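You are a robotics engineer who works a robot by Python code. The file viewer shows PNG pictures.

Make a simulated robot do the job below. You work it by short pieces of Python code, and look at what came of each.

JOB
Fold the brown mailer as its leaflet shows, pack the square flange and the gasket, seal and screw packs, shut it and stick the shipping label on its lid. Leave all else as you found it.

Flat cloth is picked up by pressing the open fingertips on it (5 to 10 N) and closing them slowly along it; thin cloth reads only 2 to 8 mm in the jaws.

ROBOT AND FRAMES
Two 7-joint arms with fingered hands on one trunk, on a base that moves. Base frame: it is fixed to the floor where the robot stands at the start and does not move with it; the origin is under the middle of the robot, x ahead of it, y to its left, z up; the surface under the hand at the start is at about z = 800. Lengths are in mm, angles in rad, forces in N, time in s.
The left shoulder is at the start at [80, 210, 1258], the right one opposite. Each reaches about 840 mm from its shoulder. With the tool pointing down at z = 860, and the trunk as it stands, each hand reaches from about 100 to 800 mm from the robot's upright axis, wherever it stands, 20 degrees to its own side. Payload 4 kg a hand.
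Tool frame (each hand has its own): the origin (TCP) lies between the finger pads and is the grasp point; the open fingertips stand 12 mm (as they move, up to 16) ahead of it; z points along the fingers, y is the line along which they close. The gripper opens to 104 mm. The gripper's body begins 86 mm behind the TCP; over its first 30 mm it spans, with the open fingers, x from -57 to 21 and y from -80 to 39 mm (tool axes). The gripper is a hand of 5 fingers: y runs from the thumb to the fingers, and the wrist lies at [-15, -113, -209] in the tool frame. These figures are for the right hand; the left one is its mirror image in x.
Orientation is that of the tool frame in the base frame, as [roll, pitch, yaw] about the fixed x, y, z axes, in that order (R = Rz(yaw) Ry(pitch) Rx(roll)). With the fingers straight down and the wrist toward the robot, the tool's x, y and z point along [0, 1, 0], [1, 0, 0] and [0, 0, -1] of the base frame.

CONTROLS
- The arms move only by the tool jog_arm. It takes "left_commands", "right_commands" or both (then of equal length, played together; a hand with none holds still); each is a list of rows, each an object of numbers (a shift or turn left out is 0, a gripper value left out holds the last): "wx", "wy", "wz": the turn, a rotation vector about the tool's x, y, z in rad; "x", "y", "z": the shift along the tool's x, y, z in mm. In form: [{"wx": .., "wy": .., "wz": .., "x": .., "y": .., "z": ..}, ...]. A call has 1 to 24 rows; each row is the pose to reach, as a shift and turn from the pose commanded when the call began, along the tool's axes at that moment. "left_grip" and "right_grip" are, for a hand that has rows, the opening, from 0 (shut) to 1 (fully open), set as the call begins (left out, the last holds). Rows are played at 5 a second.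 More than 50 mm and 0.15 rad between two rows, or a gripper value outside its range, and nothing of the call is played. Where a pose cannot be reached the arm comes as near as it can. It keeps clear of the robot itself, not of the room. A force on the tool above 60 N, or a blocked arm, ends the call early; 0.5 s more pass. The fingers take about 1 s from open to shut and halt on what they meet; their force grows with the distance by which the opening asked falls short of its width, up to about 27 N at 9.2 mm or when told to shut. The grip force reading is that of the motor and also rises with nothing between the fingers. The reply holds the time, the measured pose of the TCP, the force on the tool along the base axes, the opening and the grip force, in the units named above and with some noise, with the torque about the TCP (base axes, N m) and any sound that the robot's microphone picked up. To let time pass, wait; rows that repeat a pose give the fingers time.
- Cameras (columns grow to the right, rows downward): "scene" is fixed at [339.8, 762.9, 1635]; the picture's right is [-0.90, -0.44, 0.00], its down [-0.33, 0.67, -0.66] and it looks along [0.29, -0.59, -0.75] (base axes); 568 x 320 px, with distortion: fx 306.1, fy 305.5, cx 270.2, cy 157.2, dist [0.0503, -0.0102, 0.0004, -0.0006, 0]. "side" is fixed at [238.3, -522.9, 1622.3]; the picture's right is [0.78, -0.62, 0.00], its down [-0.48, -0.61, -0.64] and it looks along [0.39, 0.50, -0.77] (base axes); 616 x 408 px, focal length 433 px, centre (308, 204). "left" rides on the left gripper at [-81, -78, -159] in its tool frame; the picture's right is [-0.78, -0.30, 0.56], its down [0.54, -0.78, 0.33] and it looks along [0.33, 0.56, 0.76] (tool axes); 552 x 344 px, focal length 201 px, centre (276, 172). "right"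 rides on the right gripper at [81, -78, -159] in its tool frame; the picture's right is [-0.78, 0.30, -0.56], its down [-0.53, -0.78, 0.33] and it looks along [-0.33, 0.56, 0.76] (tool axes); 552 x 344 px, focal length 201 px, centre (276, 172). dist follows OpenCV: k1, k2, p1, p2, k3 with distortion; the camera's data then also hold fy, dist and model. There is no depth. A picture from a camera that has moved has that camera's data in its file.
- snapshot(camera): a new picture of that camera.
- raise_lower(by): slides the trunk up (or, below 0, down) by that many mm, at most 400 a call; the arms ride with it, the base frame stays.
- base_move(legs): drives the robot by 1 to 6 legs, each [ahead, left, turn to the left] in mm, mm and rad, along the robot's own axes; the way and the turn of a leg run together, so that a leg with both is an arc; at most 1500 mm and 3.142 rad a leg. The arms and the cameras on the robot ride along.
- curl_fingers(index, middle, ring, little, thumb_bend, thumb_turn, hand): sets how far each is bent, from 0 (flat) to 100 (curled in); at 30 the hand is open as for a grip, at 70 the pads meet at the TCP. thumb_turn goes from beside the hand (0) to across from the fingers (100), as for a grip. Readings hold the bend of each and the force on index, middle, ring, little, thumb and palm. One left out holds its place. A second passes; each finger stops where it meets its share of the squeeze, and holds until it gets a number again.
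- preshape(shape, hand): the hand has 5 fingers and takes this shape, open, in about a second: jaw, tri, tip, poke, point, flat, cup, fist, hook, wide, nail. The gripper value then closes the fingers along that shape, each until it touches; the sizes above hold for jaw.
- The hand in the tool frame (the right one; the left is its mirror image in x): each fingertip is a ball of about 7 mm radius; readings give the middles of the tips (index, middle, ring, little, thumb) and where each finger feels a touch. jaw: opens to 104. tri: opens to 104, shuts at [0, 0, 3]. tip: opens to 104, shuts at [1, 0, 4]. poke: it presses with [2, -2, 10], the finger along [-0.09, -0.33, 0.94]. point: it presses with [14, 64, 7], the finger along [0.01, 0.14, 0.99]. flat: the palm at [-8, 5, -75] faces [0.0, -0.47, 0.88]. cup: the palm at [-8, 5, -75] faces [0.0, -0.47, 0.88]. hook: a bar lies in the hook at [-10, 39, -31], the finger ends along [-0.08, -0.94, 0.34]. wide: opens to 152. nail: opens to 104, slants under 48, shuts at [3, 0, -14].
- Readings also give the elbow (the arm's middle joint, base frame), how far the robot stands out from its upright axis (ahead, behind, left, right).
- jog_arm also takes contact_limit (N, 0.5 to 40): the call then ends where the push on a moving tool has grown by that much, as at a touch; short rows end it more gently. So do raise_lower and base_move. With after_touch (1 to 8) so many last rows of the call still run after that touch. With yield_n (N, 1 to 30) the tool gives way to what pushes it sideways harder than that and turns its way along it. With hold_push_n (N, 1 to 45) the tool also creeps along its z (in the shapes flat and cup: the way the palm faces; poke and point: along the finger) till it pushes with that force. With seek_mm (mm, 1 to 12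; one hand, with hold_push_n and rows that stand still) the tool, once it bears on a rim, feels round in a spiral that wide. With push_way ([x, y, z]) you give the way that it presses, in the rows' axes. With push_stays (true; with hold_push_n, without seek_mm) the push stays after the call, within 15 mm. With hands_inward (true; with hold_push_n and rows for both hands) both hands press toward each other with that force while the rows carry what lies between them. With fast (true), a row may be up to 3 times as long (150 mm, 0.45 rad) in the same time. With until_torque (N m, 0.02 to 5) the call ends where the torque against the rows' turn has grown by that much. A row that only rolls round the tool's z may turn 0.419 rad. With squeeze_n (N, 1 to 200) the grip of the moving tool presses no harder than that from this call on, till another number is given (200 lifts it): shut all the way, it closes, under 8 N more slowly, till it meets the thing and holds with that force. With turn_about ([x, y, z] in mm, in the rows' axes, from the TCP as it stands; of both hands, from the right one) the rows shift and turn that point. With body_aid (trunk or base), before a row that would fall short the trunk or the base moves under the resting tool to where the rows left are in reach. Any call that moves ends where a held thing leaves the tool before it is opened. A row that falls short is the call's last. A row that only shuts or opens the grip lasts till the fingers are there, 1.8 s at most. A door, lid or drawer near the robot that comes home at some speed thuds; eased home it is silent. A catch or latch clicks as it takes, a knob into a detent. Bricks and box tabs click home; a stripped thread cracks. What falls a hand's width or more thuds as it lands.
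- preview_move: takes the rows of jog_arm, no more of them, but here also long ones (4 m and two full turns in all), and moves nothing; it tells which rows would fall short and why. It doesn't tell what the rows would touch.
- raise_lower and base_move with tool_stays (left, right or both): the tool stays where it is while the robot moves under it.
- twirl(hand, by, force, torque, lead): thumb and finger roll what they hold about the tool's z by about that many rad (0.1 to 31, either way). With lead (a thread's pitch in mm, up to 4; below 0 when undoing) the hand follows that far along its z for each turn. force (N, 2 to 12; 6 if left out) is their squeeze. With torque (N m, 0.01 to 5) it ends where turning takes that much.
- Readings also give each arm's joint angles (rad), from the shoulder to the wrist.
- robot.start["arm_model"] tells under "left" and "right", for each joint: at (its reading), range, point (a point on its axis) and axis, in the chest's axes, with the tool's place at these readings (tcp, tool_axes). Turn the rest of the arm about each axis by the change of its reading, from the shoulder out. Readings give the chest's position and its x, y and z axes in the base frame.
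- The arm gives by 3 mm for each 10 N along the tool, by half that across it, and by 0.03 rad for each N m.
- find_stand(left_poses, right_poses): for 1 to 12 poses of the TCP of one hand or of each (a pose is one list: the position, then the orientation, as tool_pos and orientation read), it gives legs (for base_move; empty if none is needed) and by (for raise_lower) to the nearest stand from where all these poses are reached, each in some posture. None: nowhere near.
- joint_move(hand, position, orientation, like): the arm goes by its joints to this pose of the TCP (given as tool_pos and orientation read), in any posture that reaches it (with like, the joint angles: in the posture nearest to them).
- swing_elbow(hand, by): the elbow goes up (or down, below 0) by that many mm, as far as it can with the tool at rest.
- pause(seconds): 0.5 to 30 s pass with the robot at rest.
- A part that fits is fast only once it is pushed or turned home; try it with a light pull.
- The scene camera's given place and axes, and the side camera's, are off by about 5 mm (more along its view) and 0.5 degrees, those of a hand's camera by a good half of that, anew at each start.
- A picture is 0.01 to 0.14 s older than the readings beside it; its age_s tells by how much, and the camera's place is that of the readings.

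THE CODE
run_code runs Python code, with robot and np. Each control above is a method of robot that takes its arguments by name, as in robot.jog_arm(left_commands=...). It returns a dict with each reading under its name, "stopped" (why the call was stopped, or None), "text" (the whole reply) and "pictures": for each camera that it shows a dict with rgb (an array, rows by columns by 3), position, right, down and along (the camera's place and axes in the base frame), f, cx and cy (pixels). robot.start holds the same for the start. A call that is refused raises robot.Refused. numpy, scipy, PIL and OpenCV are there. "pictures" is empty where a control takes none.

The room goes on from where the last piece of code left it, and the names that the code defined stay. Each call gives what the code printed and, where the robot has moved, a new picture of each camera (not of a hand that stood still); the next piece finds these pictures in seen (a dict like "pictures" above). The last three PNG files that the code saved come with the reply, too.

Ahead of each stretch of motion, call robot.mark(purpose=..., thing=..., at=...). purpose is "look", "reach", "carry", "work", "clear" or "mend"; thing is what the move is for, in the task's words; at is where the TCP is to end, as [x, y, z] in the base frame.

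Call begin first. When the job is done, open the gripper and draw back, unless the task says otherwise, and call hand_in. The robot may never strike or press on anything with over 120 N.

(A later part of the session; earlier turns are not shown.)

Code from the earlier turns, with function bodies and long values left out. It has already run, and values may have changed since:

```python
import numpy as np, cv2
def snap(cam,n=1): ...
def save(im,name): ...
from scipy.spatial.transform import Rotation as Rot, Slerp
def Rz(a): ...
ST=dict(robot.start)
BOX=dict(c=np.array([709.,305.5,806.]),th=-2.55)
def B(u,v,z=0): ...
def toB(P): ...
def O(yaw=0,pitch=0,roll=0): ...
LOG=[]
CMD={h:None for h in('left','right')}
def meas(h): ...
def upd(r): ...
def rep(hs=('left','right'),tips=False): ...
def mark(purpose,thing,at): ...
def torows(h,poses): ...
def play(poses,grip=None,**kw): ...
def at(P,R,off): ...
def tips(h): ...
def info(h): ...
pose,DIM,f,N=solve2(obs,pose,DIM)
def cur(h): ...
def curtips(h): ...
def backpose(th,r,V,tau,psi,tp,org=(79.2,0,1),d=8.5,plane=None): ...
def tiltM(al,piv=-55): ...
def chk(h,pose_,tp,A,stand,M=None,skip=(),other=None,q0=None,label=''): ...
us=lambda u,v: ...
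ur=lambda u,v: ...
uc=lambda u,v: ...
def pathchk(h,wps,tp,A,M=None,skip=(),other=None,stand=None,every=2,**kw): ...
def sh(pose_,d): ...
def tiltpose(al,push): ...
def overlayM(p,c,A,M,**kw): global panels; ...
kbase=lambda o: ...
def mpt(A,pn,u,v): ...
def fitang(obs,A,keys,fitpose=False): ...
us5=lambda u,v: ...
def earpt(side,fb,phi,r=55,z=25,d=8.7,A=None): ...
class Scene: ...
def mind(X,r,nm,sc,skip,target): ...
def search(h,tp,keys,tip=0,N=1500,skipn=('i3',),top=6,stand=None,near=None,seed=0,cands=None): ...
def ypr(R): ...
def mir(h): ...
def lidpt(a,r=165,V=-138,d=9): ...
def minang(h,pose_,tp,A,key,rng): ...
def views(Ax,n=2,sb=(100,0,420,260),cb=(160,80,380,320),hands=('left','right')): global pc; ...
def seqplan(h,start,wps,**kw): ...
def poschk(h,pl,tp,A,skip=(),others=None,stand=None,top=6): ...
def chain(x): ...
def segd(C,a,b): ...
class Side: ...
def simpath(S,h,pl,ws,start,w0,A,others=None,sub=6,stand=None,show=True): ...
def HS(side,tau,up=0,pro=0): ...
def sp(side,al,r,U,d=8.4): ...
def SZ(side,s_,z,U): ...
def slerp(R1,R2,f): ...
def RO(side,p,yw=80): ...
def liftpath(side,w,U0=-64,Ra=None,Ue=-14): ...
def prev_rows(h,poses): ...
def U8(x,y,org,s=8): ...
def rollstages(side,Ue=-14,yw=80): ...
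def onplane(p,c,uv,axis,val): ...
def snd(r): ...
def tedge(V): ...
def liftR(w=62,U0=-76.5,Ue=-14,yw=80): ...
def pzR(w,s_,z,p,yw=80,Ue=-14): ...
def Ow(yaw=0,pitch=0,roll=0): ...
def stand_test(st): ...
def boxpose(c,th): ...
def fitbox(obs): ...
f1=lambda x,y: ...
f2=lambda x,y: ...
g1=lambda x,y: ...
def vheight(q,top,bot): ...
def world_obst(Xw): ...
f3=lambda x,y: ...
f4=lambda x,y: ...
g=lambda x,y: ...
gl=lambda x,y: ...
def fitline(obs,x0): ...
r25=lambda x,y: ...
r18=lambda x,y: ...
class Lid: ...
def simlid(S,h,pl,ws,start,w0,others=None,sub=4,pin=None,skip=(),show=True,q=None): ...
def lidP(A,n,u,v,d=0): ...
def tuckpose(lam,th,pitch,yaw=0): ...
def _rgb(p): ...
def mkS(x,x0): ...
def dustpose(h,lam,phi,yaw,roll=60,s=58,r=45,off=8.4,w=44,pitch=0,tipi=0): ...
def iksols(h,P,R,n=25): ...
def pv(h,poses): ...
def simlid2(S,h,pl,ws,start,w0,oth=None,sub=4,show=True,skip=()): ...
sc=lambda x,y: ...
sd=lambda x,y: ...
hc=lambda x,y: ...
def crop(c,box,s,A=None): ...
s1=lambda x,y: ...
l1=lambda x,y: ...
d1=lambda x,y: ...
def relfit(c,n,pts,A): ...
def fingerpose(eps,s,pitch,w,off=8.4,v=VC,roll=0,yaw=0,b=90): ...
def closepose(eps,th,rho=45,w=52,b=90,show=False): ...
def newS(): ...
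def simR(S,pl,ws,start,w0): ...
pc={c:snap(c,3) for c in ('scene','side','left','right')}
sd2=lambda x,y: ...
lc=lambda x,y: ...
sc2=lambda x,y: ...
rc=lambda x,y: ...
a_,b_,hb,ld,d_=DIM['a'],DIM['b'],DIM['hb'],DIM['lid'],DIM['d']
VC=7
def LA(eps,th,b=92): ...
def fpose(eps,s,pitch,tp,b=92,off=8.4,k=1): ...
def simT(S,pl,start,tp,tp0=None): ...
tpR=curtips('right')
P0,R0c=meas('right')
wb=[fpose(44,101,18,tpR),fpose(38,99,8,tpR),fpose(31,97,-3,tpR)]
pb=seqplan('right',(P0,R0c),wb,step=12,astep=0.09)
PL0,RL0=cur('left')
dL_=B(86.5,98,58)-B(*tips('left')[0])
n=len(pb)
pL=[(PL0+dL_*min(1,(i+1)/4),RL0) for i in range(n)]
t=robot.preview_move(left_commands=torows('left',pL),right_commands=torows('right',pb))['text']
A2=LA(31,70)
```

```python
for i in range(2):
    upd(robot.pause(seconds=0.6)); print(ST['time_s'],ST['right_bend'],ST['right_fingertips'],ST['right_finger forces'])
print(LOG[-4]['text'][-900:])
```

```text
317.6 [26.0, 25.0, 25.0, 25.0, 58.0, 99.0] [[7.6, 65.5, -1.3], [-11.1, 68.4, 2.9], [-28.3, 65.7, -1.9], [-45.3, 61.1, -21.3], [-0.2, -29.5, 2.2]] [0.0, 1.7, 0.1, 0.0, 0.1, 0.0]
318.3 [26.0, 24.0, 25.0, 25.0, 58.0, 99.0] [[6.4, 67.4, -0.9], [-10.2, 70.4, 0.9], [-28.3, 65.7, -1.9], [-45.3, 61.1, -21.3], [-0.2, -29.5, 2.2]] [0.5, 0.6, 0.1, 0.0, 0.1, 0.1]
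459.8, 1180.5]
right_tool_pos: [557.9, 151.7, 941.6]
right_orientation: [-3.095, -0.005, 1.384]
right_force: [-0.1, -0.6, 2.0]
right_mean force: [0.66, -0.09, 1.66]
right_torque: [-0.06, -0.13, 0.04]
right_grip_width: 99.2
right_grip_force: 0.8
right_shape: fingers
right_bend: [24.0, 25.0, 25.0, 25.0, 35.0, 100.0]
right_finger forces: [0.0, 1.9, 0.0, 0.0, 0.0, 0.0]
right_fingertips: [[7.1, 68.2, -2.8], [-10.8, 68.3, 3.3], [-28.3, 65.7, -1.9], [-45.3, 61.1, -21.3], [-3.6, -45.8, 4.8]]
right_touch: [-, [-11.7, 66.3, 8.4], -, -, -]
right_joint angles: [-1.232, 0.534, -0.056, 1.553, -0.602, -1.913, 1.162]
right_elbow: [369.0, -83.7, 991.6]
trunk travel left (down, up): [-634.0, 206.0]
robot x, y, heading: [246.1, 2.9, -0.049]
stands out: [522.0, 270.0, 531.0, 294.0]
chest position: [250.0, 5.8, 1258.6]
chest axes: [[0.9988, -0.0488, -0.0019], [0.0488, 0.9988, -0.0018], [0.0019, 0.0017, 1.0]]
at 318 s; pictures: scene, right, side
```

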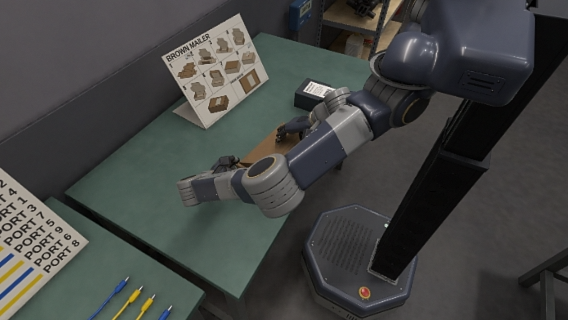

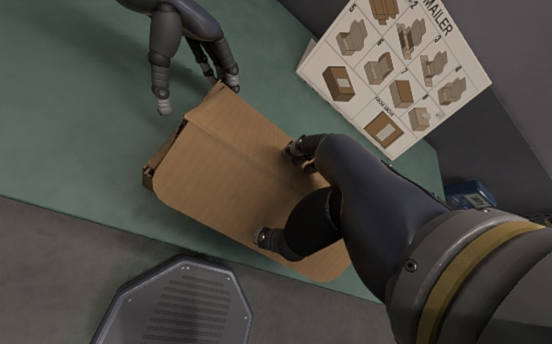

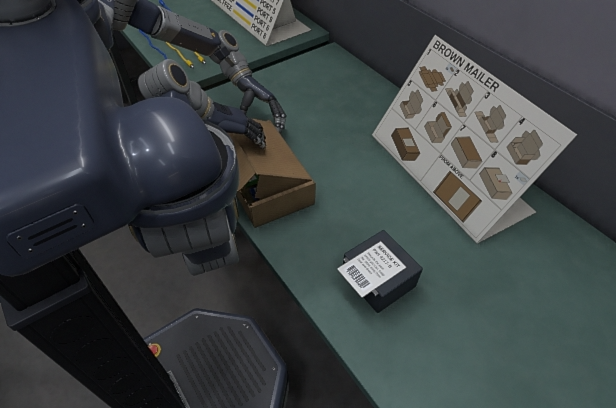

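```python
tpR=curtips('right'); tpR[0]=[6.8,66.5,-1]; tpR[1]=[-10.7,68.7,2.5]
def cpose(eps,th,b,rho=44,tp=None,k=1,show=True):
    tp=tpR if tp is None else tp
    A=LA(eps,th,b); Tb=toB(lidP(A,'tuck',DIM['lid']+rho,VC,8.8)); d=(tp[k]-tp[4])[1:]; L=np.linalg.norm(d)
    ss=np.linspace(40,154,229); I=np.array([toB(lidP(A,'lid',DIM['hb']+s,VC,8.4)) for s in ss]); j=np.argmin(np.abs(np.linalg.norm(I-Tb,axis=1)-L))
    e=I[j]-Tb; pitch=np.degrees(np.arctan2(e[2],e[0])+np.arctan2(d[1],d[0]))
    if show: print('eps',eps,'th',th,'s',ss[j],'pitch %.1f'%pitch,'thumb',Tb.round(),'finger',I[j].round(),'tip',toB(lidP(A,'tuck',378,0)).round(1))
    return at(B(*Tb),O(0,pitch,0),tp[4])
P0,R0c=meas('right'); CMD['right']=(P0,R0c); print(tips('right')[4],tips('right')[1])
wd=[cpose(31,72,92),cpose(30.5,83,91.5),cpose(30,94,90.5),cpose(29,104,90)]
pd_=seqplan('right',(P0,R0c),wd,step=7,astep=0.06)
S=newS(); S.x=np.array([92,57,70,88.7,94.]); S.x0=np.array([89,18,70,88.7,94.])
simT(S,pd_,(P0,R0c),tpR)
t=pv('right',pd_); print(t)
if t.startswith('every'):
    mark('work','tuck flap of the mailer',pd_[-1][0])
    play({'right':pd_}); print(ST['stopped']); upd(robot.pause(seconds=0.5))
    rep(tips=True); info('right'); info('left'); print(ST['right_bend'])
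    A2=LA(29,104,90)
    views(A2,3,sb=(210,70,370,230),cb=(200,90,320,210),hands=('left','right'))
```

```text
[-97.9   7.6 140.5] [  2.   -2.2 136.9]
eps 31 th 72 s 90.5 pitch -1.9 thumb [-95.   7. 135.] finger [  3.   7. 132.] tip [-106.9   -0.   113.4]
eps 30.5 th 83 s 85.0 pitch 1.0 thumb [-90.   7. 127.] finger [  8.   7. 128.] tip [-97.1   0.  103. ]
eps 30 th 94 s 77.5 pitch 2.7 thumb [-83.   7. 120.] finger [ 16.   7. 124.] tip [-85.   -0.   94.7]
eps 29 th 104 s 70.0 pitch 4.0 thumb [-76.   7. 113.] finger [ 22.   7. 119.] tip [-73.5   0.   87.9]
0 [-67.   7. 138.] b 92 eps 32 th 71 tip [-108.  115.] thumb [-96. 137.] {'lid:m3': 2.4, 'tuck:t3': 0.2} [(0, 'tuck', 't3'), (51, 'f', 't3')]
1 [-63.   7. 133.] b 92 eps 31 th 78 tip [-102.  106.] thumb [-92. 131.] {'lid:m3': 1.8, 'tuck:t3': 1.1} [(0, 'tuck', 't3'), (44, 'f', 't3')]
2 [-58.   7. 128.] b 91 eps 31 th 86 tip [-94.  99.] thumb [-88. 125.] {'lid:m3': 1.5, 'tuck:t3': 2.2} [(-1, 'tuck', 't3'), (38, 'f', 't3')]
3 [-53.   7. 123.] b 91 eps 30 th 94 tip [-86.  94.] thumb [-83. 120.] {'lid:m3': 1.7, 'tuck:t3': 3.2} [(-1, 'tuck', 't3'), (33, 'f', 't3')]
4 [-48.   7. 119.] b 90 eps 30 th 102 tip [-77.  90.] thumb [-78. 114.] {'lid:m3': 2.5, 'tuck:t3': 4.2} [(-1, 'tuck', 't3'), (28, 'f', 't3')]
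5 [-47.   7. 117.] b 90 eps 30 th 104 tip [-74.  88.] thumb [-76. 113.] {'lid:m3': 2.9, 'tuck:t3': 4.4} [(-1, 'tuck', 't3'), (27, 'f', 't3')]
every row is in reach
None
t 320.5 stopped: None {}
  left box [ 47.7 132.6  57.8] F [ 2.  -0.2  0.6] w 85.3 gf 0.1 ff [1.0, 0.1, 0.0, 0.1, 0.0, 0.0] q [1.04, 1.27, -2.17, 0.92, -0.36, 1.18, 2.05]
    tips tool [[-6.3, 50.0, 3.7], [11.0, 49.5, 4.6], [28.1, 50.5, -0.1], [42.1, 48.3, -14.9], [0.8, -49.6, 3.3]] 
    tips box [[85.9, 99.5, 59.7], [91.7, 109.5, 46.8], [100.9, 121.9, 38.0], [110.1, 140.2, 38.5], [5.1, 158.0, 54.9]]
  right box [-48.7   6.2 115.3] F [-2.1  0.5  0.8] w 82.7 gf 1.2 ff [0.0, 0.0, 0.0, 0.0, 3.2, 0.0] q [-1.21, 0.47, -0.09, 1.5, -0.68, -1.79, 1.22]
    tips tool [[7.1, 64.0, -0.7], [-11.3, 67.6, 2.3], [-28.3, 65.7, -1.9], [-45.3, 61.1, -21.3], [-3.4, -33.6, 3.0]] 
    tips box [[15.1, 13.5, 120.1], [18.9, -4.9, 117.4], [16.8, -21.9, 121.5], [11.0, -38.9, 140.5], [-82.0, 2.7, 110.1]]
  right thumb/index [-82.    2.7 110.1] [ 15.1  13.5 120.1] F [-1.9  0.5  1.2] ff [0.0, 0.0, 0.0, 0.0, 3.2, 0.0] touch [None, None, None, None, [-3.2, -26.3, 4.2]]
  left thumb/index [  5.1 158.   54.9] [85.9 99.5 59.7] F [1.  0.3 0.4] ff [1.0, 0.1, 0.0, 0.1, 0.0, 0.0] touch [[-8.2, 45.0, 6.1], None, None, None, None]
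[28.0, 25.0, 25.0, 25.0, 58.0, 100.0]
at 321 s; pictures: scene, right, side, a.png, c.png
```

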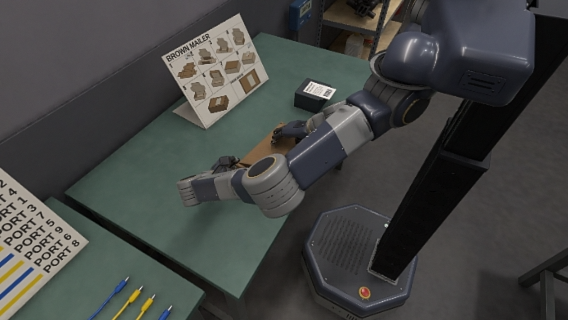

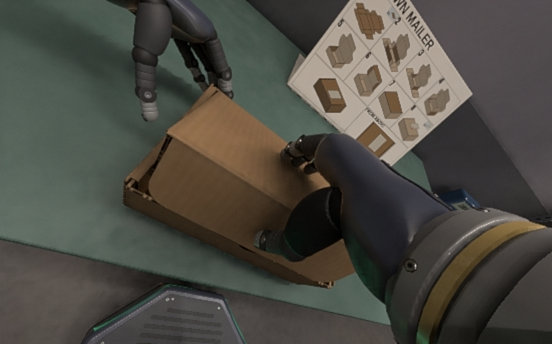

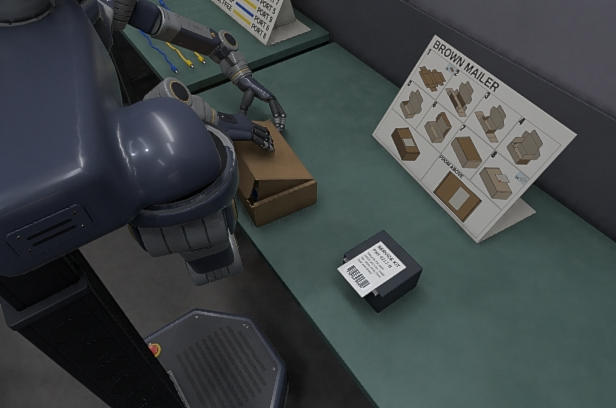

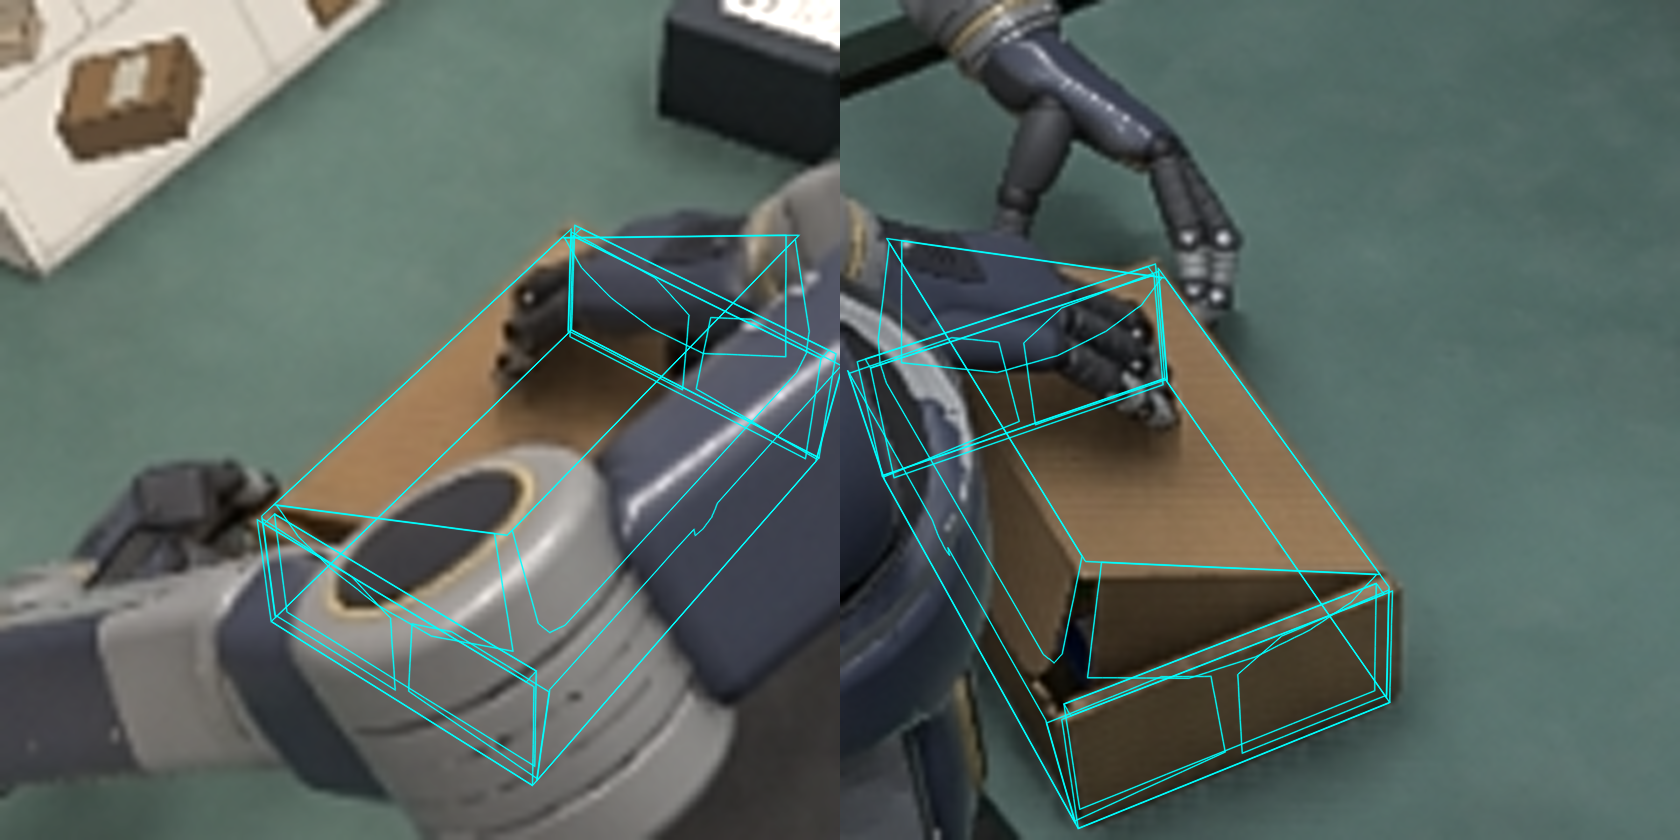

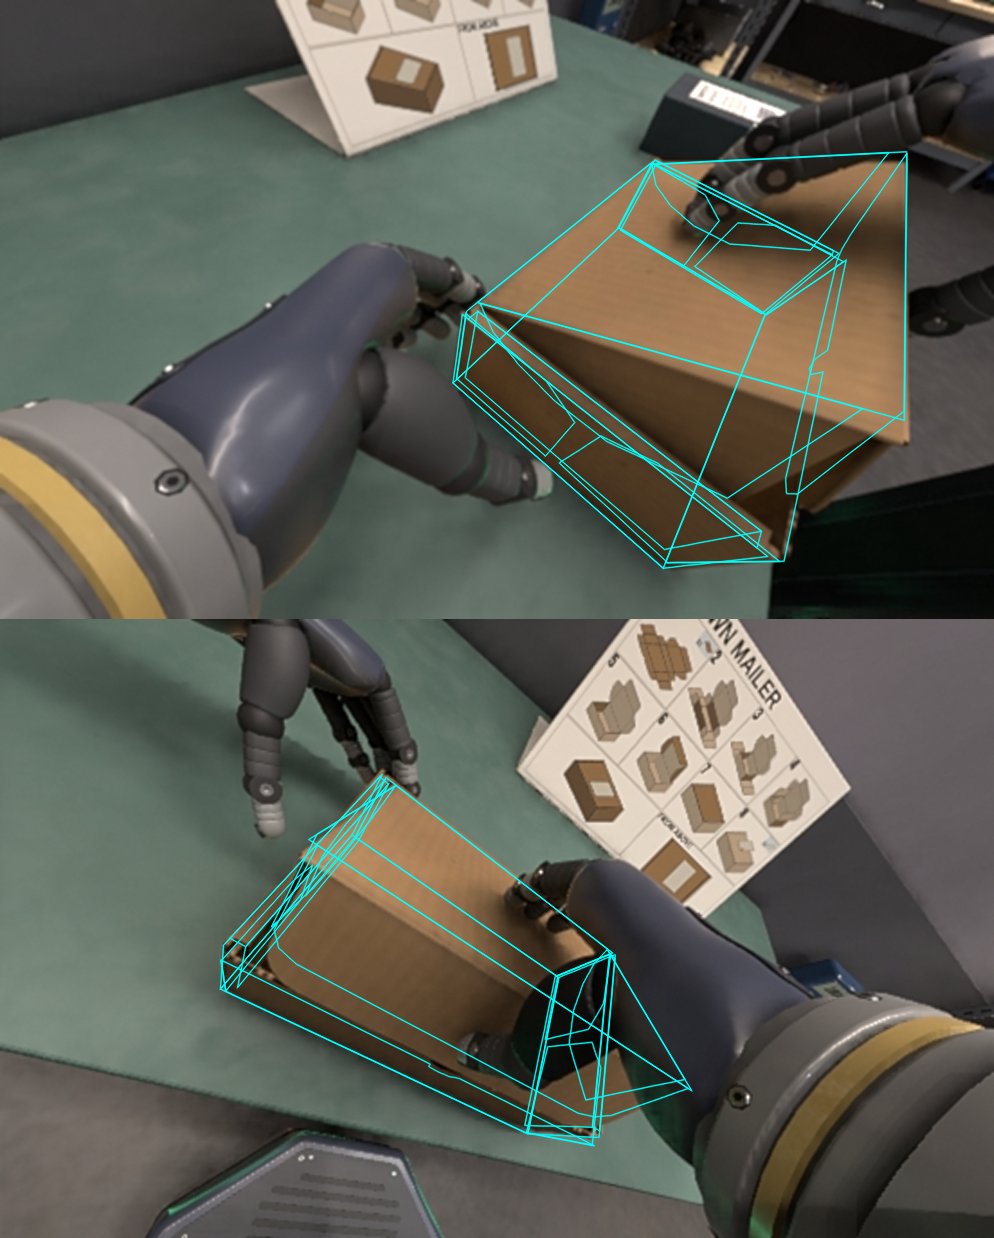

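```python
a=crop('left',(340,150,552,344),4.33); b=crop('side',(230,150,330,235),840/85)
print(a.shape,b.shape)
save(np.hstack([a[:838],b[:838]]),'a.png')
save(crop('right',(105,70,375,310),4.5),'c.png')
```

```text
(840, 918, 3) (840, 988, 3)
at 321 s; pictures: a.png, c.png
```

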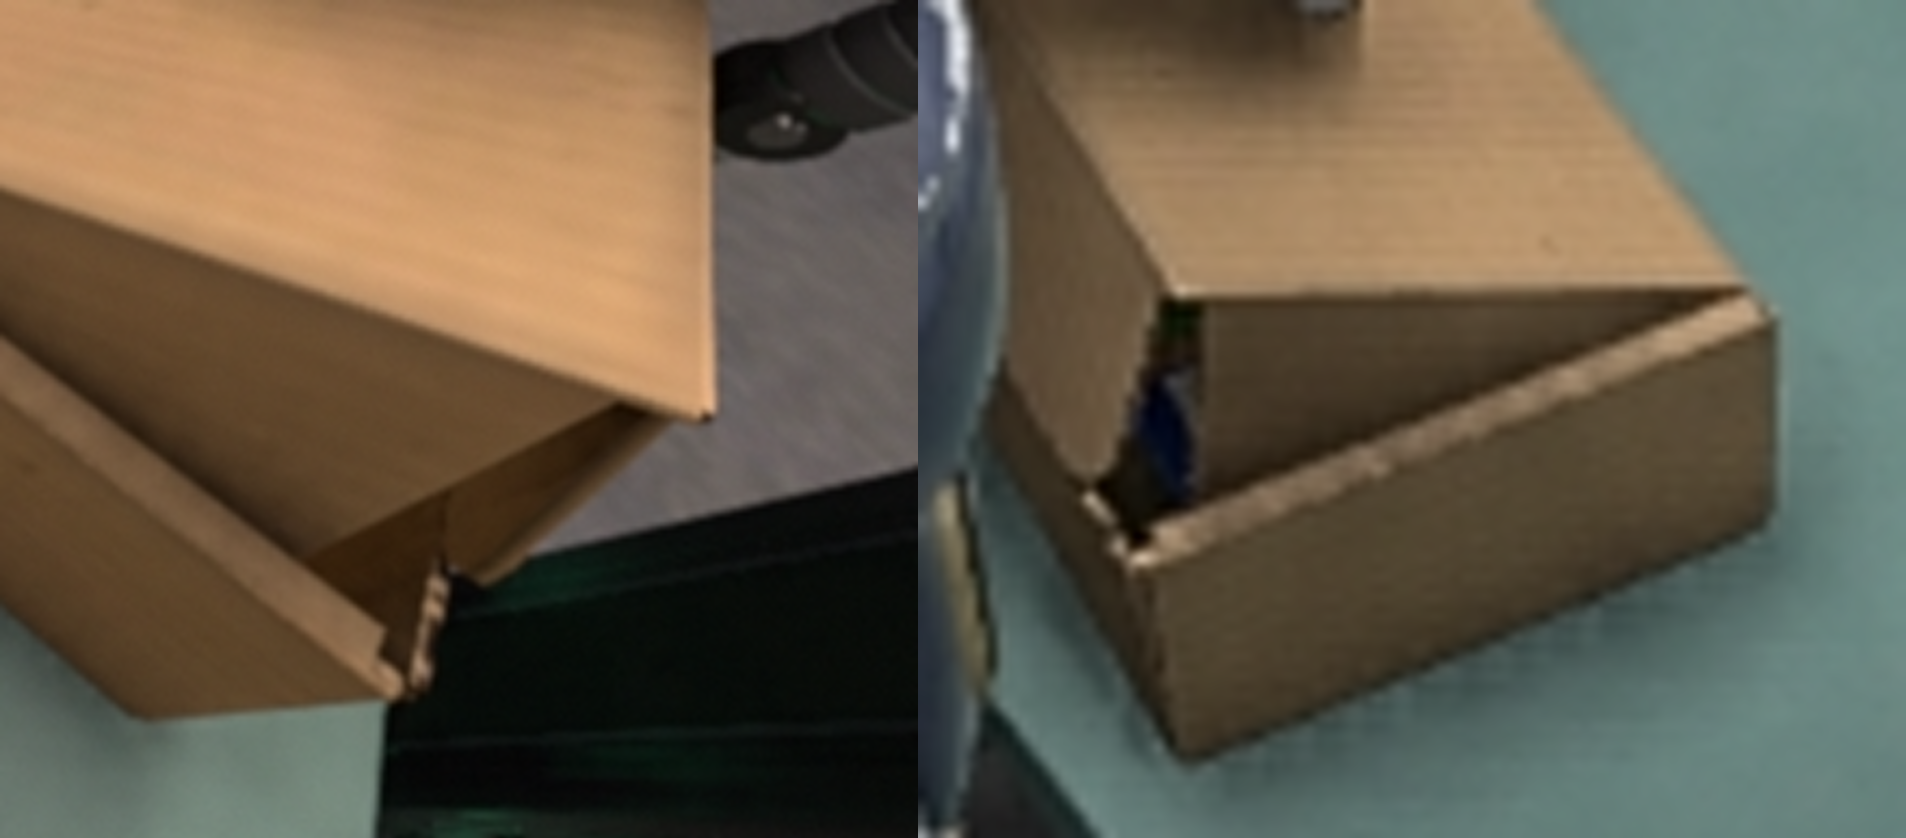

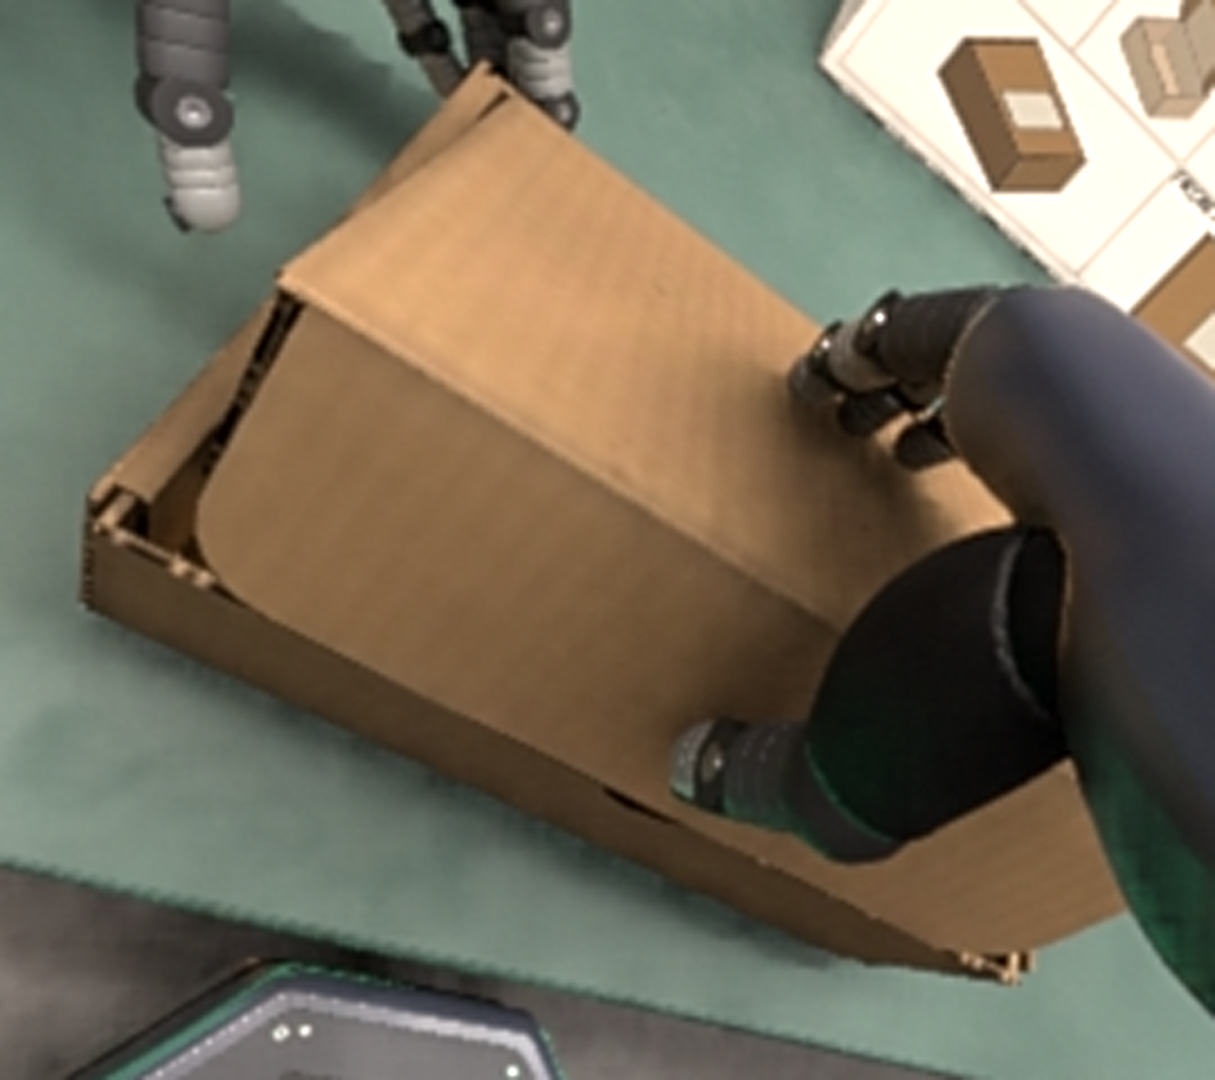

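```python
lc=lambda x,y:U8(x,y,(340,150),4.33); sc2=lambda x,y:U8(x-918,y,(230,150),840/85); rc=lambda x,y:U8(x,y,(105,70),4.5)
L_,S_,R_=pc['left'],pc['side'],pc['right']
obs=[('left',L_,'lid',ld,d_,lc(706,420)),('left',L_,'base',-a_,b_+1,lc(142,718)),('left',L_,'f',-hb,DIM['e'],lc(420,686)),
('side',S_,'lid',ld,-d_,sc2(1180,298)),('side',S_,'lid',hb,-d_,sc2(1742,288)),('side',S_,'base',-a_,-b_,sc2(1187,764)),('side',S_,'base',a_,-b_,sc2(1770,520)),('side',S_,'f',-hb,-DIM['e'],sc2(1125,553)),
('right',R_,'lid',ld,d_,rc(280,277)),('right',R_,'lid',hb,d_,rc(508,92)),('right',R_,'base',-a_,b_,rc(84,603)),('right',R_,'f',-hb,DIM['e'],rc(102,525)),('right',R_,'f',-hb,-DIM['e'],rc(1015,978))]
A1=fitang(obs,LA(26,94,90),['b','lid','f'],True); print(180-A1['b']-A1['lid'])
```

```text
{'b': 92.1, 'lid': 61.1, 'f': 86.8} [625.6 131.3  -9.8] res [-0.2, -2.7, -4.5, -0.1, -3.9, 0.1, -0.1, -1.2, -0.4, -0.5, -0.0, -0.0, -0.3, -0.0, 0.9, 0.4, -1.4, 0.8, 0.0, 2.0, -0.4, 1.7, -2.2, 1.3, 0.6, -0.1]
26.800000000000004
at 321 s; pictures: none, as the robot has not moved
```

```python
BOX.update(c=np.array([625.6,131.3,800.]),th=-9.8); Rb=Rz(BOX['th'])
A1['tuck']=96
print(tips('right')[4],tips('right')[1],toB(lidP(A1,'tuck',379,0)),toB(lidP(A1,'tuck',ld+44,0,8.4)),toB(lidP(A1,'f',-hb,50)))
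a=crop('left',(340,150,552,344),4.33,A1); b=crop('side',(230,150,330,235),840/85,A1)
save(np.hstack([a[:838],b[:838]]),'a.png')
save(crop('right',(105,70,375,310),4.5,A1),'c.png')
```

```text
[-84.2   3.5 110.1] [ 16.6  -5.8 117.4] [-86.   -0.   83.7] [-85.2   0.  109.5] [-83.5  50.   77.8]
at 321 s; pictures: a.png, c.png
```

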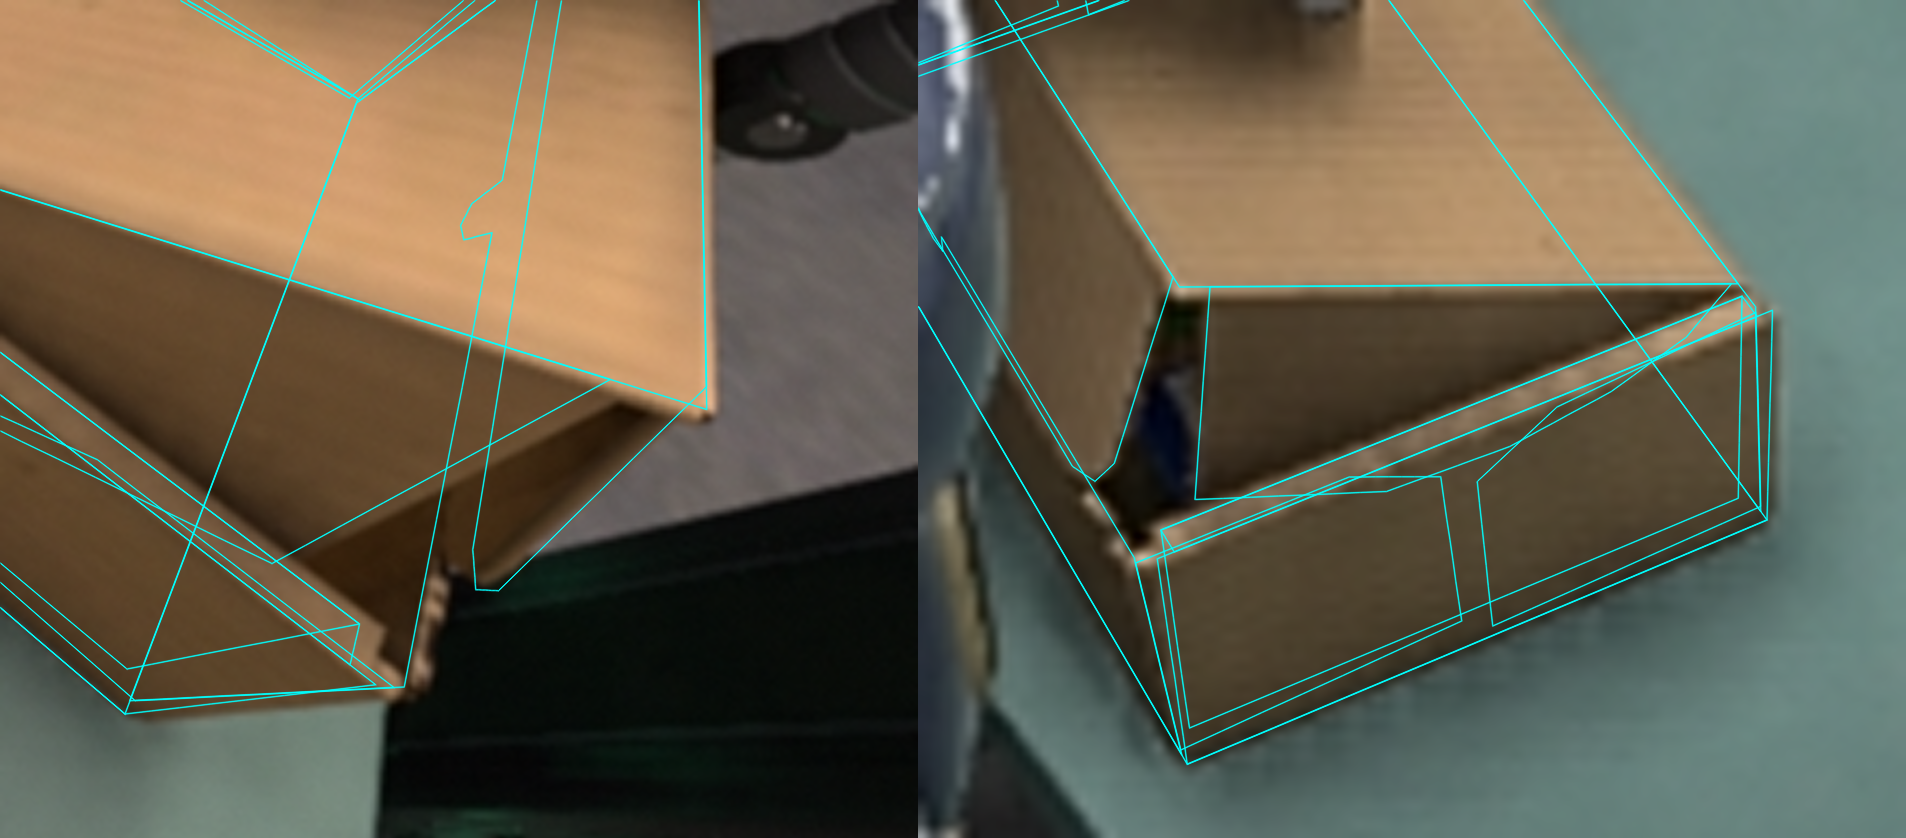

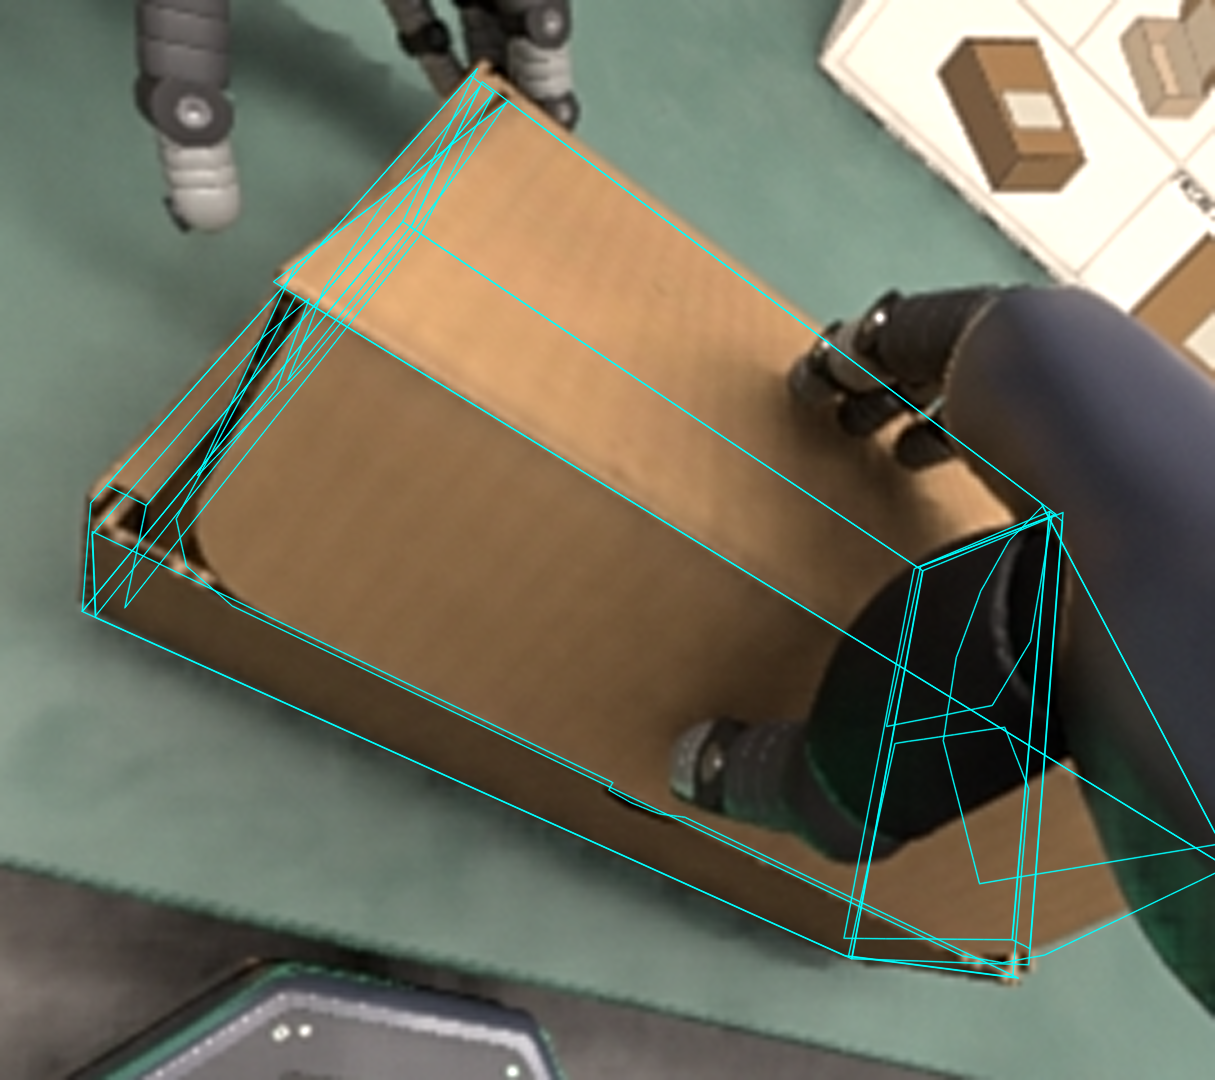

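```python
P0,R0c=meas('right'); CMD['right']=(P0,R0c)
pl=[(P0+Rb@np.array([u,0,z]),R0c) for u,z in((3,.4),(6.5,.8),(8.5,1))]
mark('work','tuck flap of the mailer',pl[-1][0])
play({'right':pl}); print(ST['stopped']); upd(robot.pause(seconds=0.5))
rep(tips=False); info('right'); info('left')
pc={c:snap(c,3) for c in ('scene','side','left','right')}
a=crop('left',(340,150,552,344),4.33); b=crop('side',(230,150,330,235),840/85)
save(np.hstack([a[:838],b[:838]]),'a.png')
save(crop('right',(105,70,375,310),4.5),'c.png')
```

```text
None
t 322.4 stopped: None {}
  left box [ 49.4 131.2  57.6] F [2.1 0.6 0. ] w 85.2 gf 0.0 ff [2.1, 0.0, 0.0, 0.1, 0.1, 0.0] q [1.04, 1.27, -2.17, 0.92, -0.36, 1.18, 2.05]
  right box [-42.1   5.8 115.6] F [-2.7 -1.4  2.1] w 81.9 gf 1.1 ff [0.0, 0.0, 0.0, 0.0, 3.0, 0.0] q [-1.19, 0.48, -0.09, 1.5, -0.68, -1.78, 1.2]
  right thumb/index [-73.6   3.  108.6] [ 21.8  12.1 120.4] F [-3.6 -1.1  1.5] ff [0.0, 0.0, 0.0, 0.0, 3.0, 0.0] touch [None, None, None, None, [-4.0, -26.6, 5.5]]
  left thumb/index [  7.2 157.3  54.7] [86.3 98.5 59.2] F [ 2.5  0.4 -0.2] ff [2.1, 0.0, 0.0, 0.1, 0.1, 0.0] touch [[-8.4, 44.9, 5.9], None, None, None, None]
at 323 s; pictures: scene, right, side, a.png, c.png
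```

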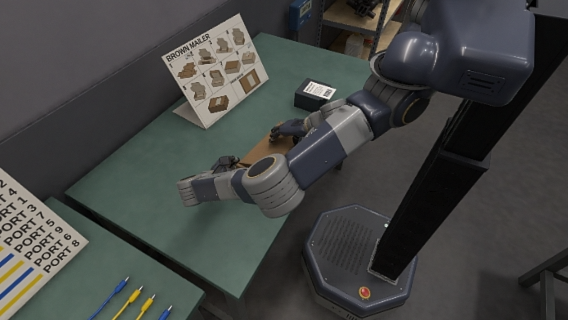

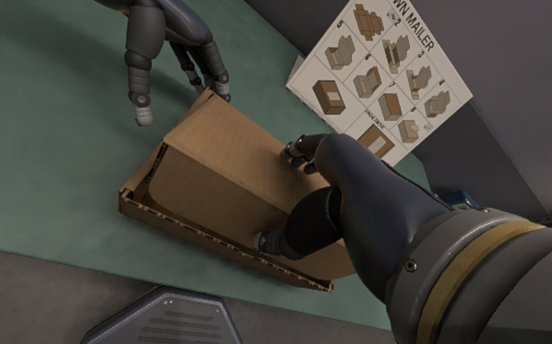

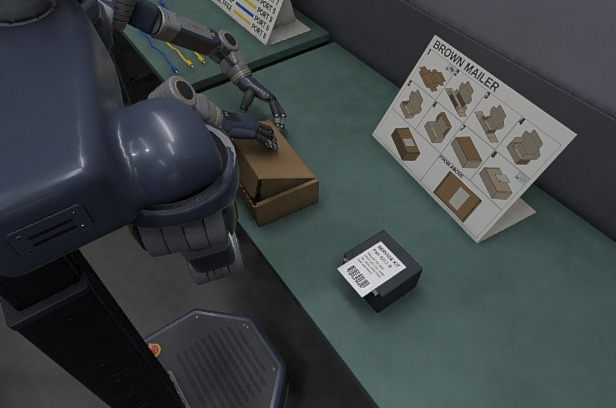

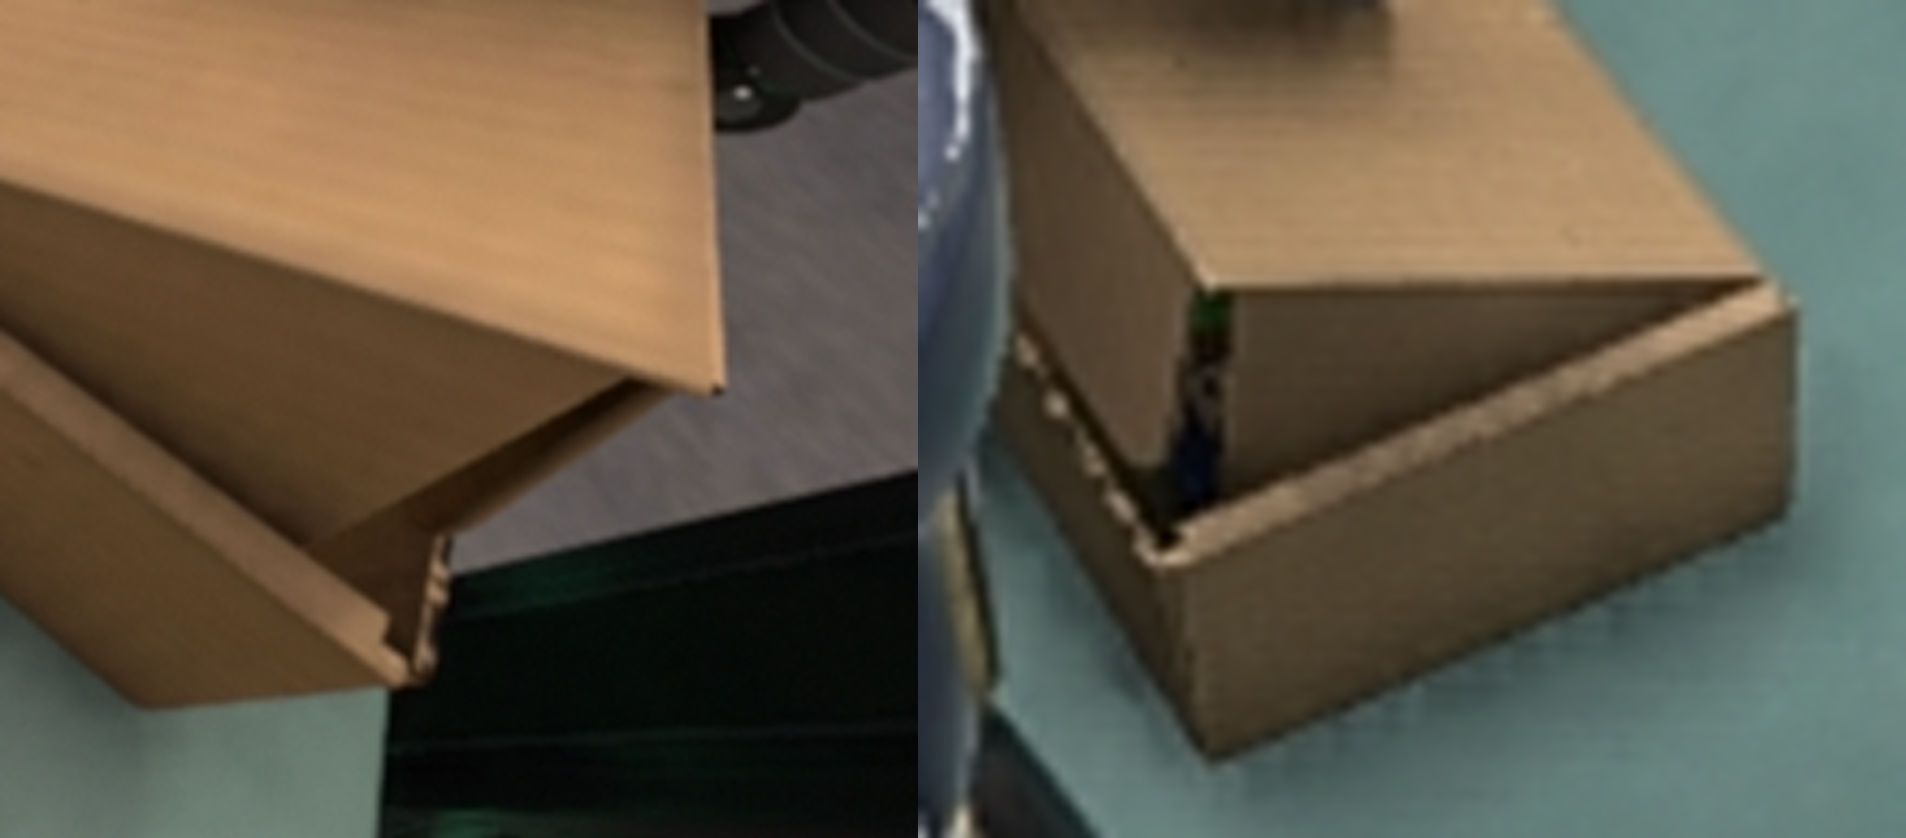

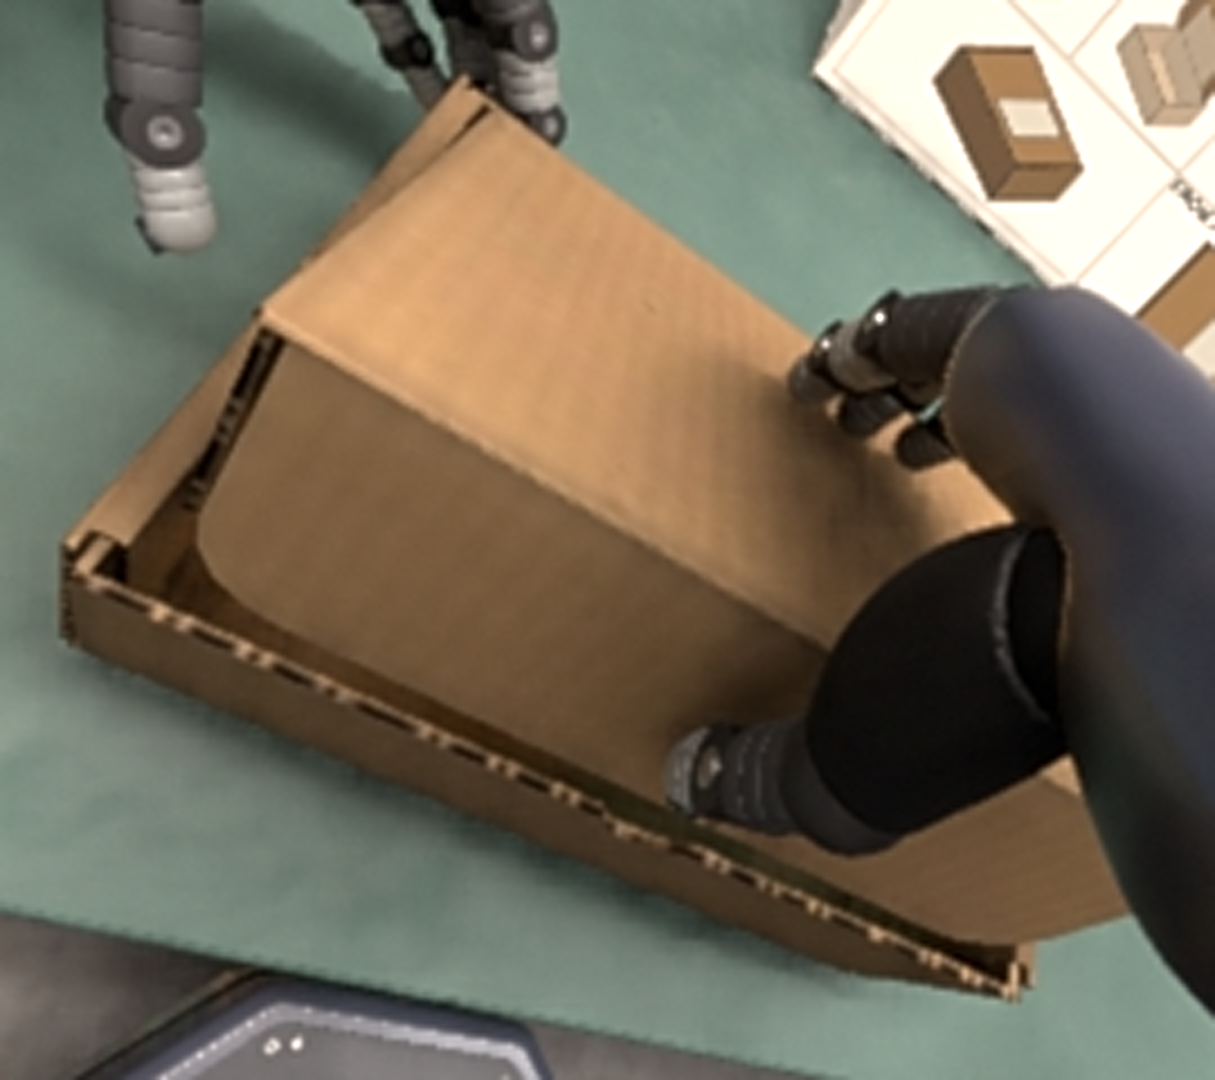

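```python
BOX.update(c=np.array([627.8,130.2,800.]),th=-8.7); Rb=Rz(BOX['th'])
P0,R0c=meas('right'); CMD['right']=(P0,R0c); tp=curtips('right')
print(tips('right')[4],tips('right')[1],ypr(R0c) if False else '')
H=B(76.5,0,78); ax=Rb@np.array([0,-1.,0])
th0=P0+R0c@tp[4]; pl=[]
for f in (.3,.65,.9,1):
    Rr=Rot.from_rotvec(ax*np.radians(6*f)).as_matrix(); Rp=Rot.from_rotvec(ax*np.radians(3*f)).as_matrix()
    T_=H+Rr@(th0-H); R=Rp@R0c; pl.append((T_-R@tp[4],R))
    print(toB(T_).round(1),toB(pl[-1][0]+R@tp[1]).round(1))
print(pv('right',pl))
mark('work','lid of the mailer',pl[-1][0])
play({'right':pl}); print(ST['stopped']); upd(robot.pause(seconds=0.5))
rep(tips=False); info('right'); info('left')
pc={c:snap(c,3) for c in ('scene','side','left','right')}
A2=LA(20.8,104,92)
a=crop('left',(340,150,552,344),4.33,A2); b=crop('side',(230,150,330,235),840/85,A2)
save(np.hstack([a[:838],b[:838]]),'a.png')
save(crop('right',(85,70,375,330),4.2),'c.png')
```

```text
[-75.8   5.2 108.6] [ 22.9  -6.1 117.7] 
[-76.7   5.2 103.8] [ 21.8  -6.1 114.5]
[-77.6   5.2  98.1] [ 20.8  -6.1 110.6]
[-78.    5.2  94.1] [ 20.1  -6.1 107.9]
[-78.2   5.2  92.5] [ 19.9  -6.1 106.8]
every row is in reach
None
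t 324.6 stopped: None {}
  left box [ 49.8 131.   57.6] F [1.7 1.1 0.3] w 85.5 gf 0.1 ff [2.5, 0.0, 0.1, 0.1, 0.0, 0.1] q [1.04, 1.27, -2.17, 0.92, -0.36, 1.18, 2.05]
  right box [-46.3   8.4 102.8] F [-3.2 -1.1  1.2] w 84.7 gf 1.7 ff [0.1, 1.1, 0.0, 0.1, 2.4, 0.0] q [-1.21, 0.44, -0.11, 1.47, -0.72, -1.74, 1.26]
  right thumb/index [-80.3   7.3  93.9] [ 17.4  13.3 111. ] F [-2.1 -0.7  2.5] ff [0.1, 1.1, 0.0, 0.1, 2.4, 0.0] touch [None, [-10.3, 64.8, 8.2], None, None, [-2.7, -28.6, 7.0]]
  left thumb/index [  8.  157.9  54.7] [86.  97.6 59.2] F [2.4 1.3 0.2] ff [2.5, 0.0, 0.1, 0.1, 0.0, 0.1] touch [[-7.8, 45.3, 5.5], None, None, None, None]
at 325 s; pictures: scene, right, side, a.png, c.png
```

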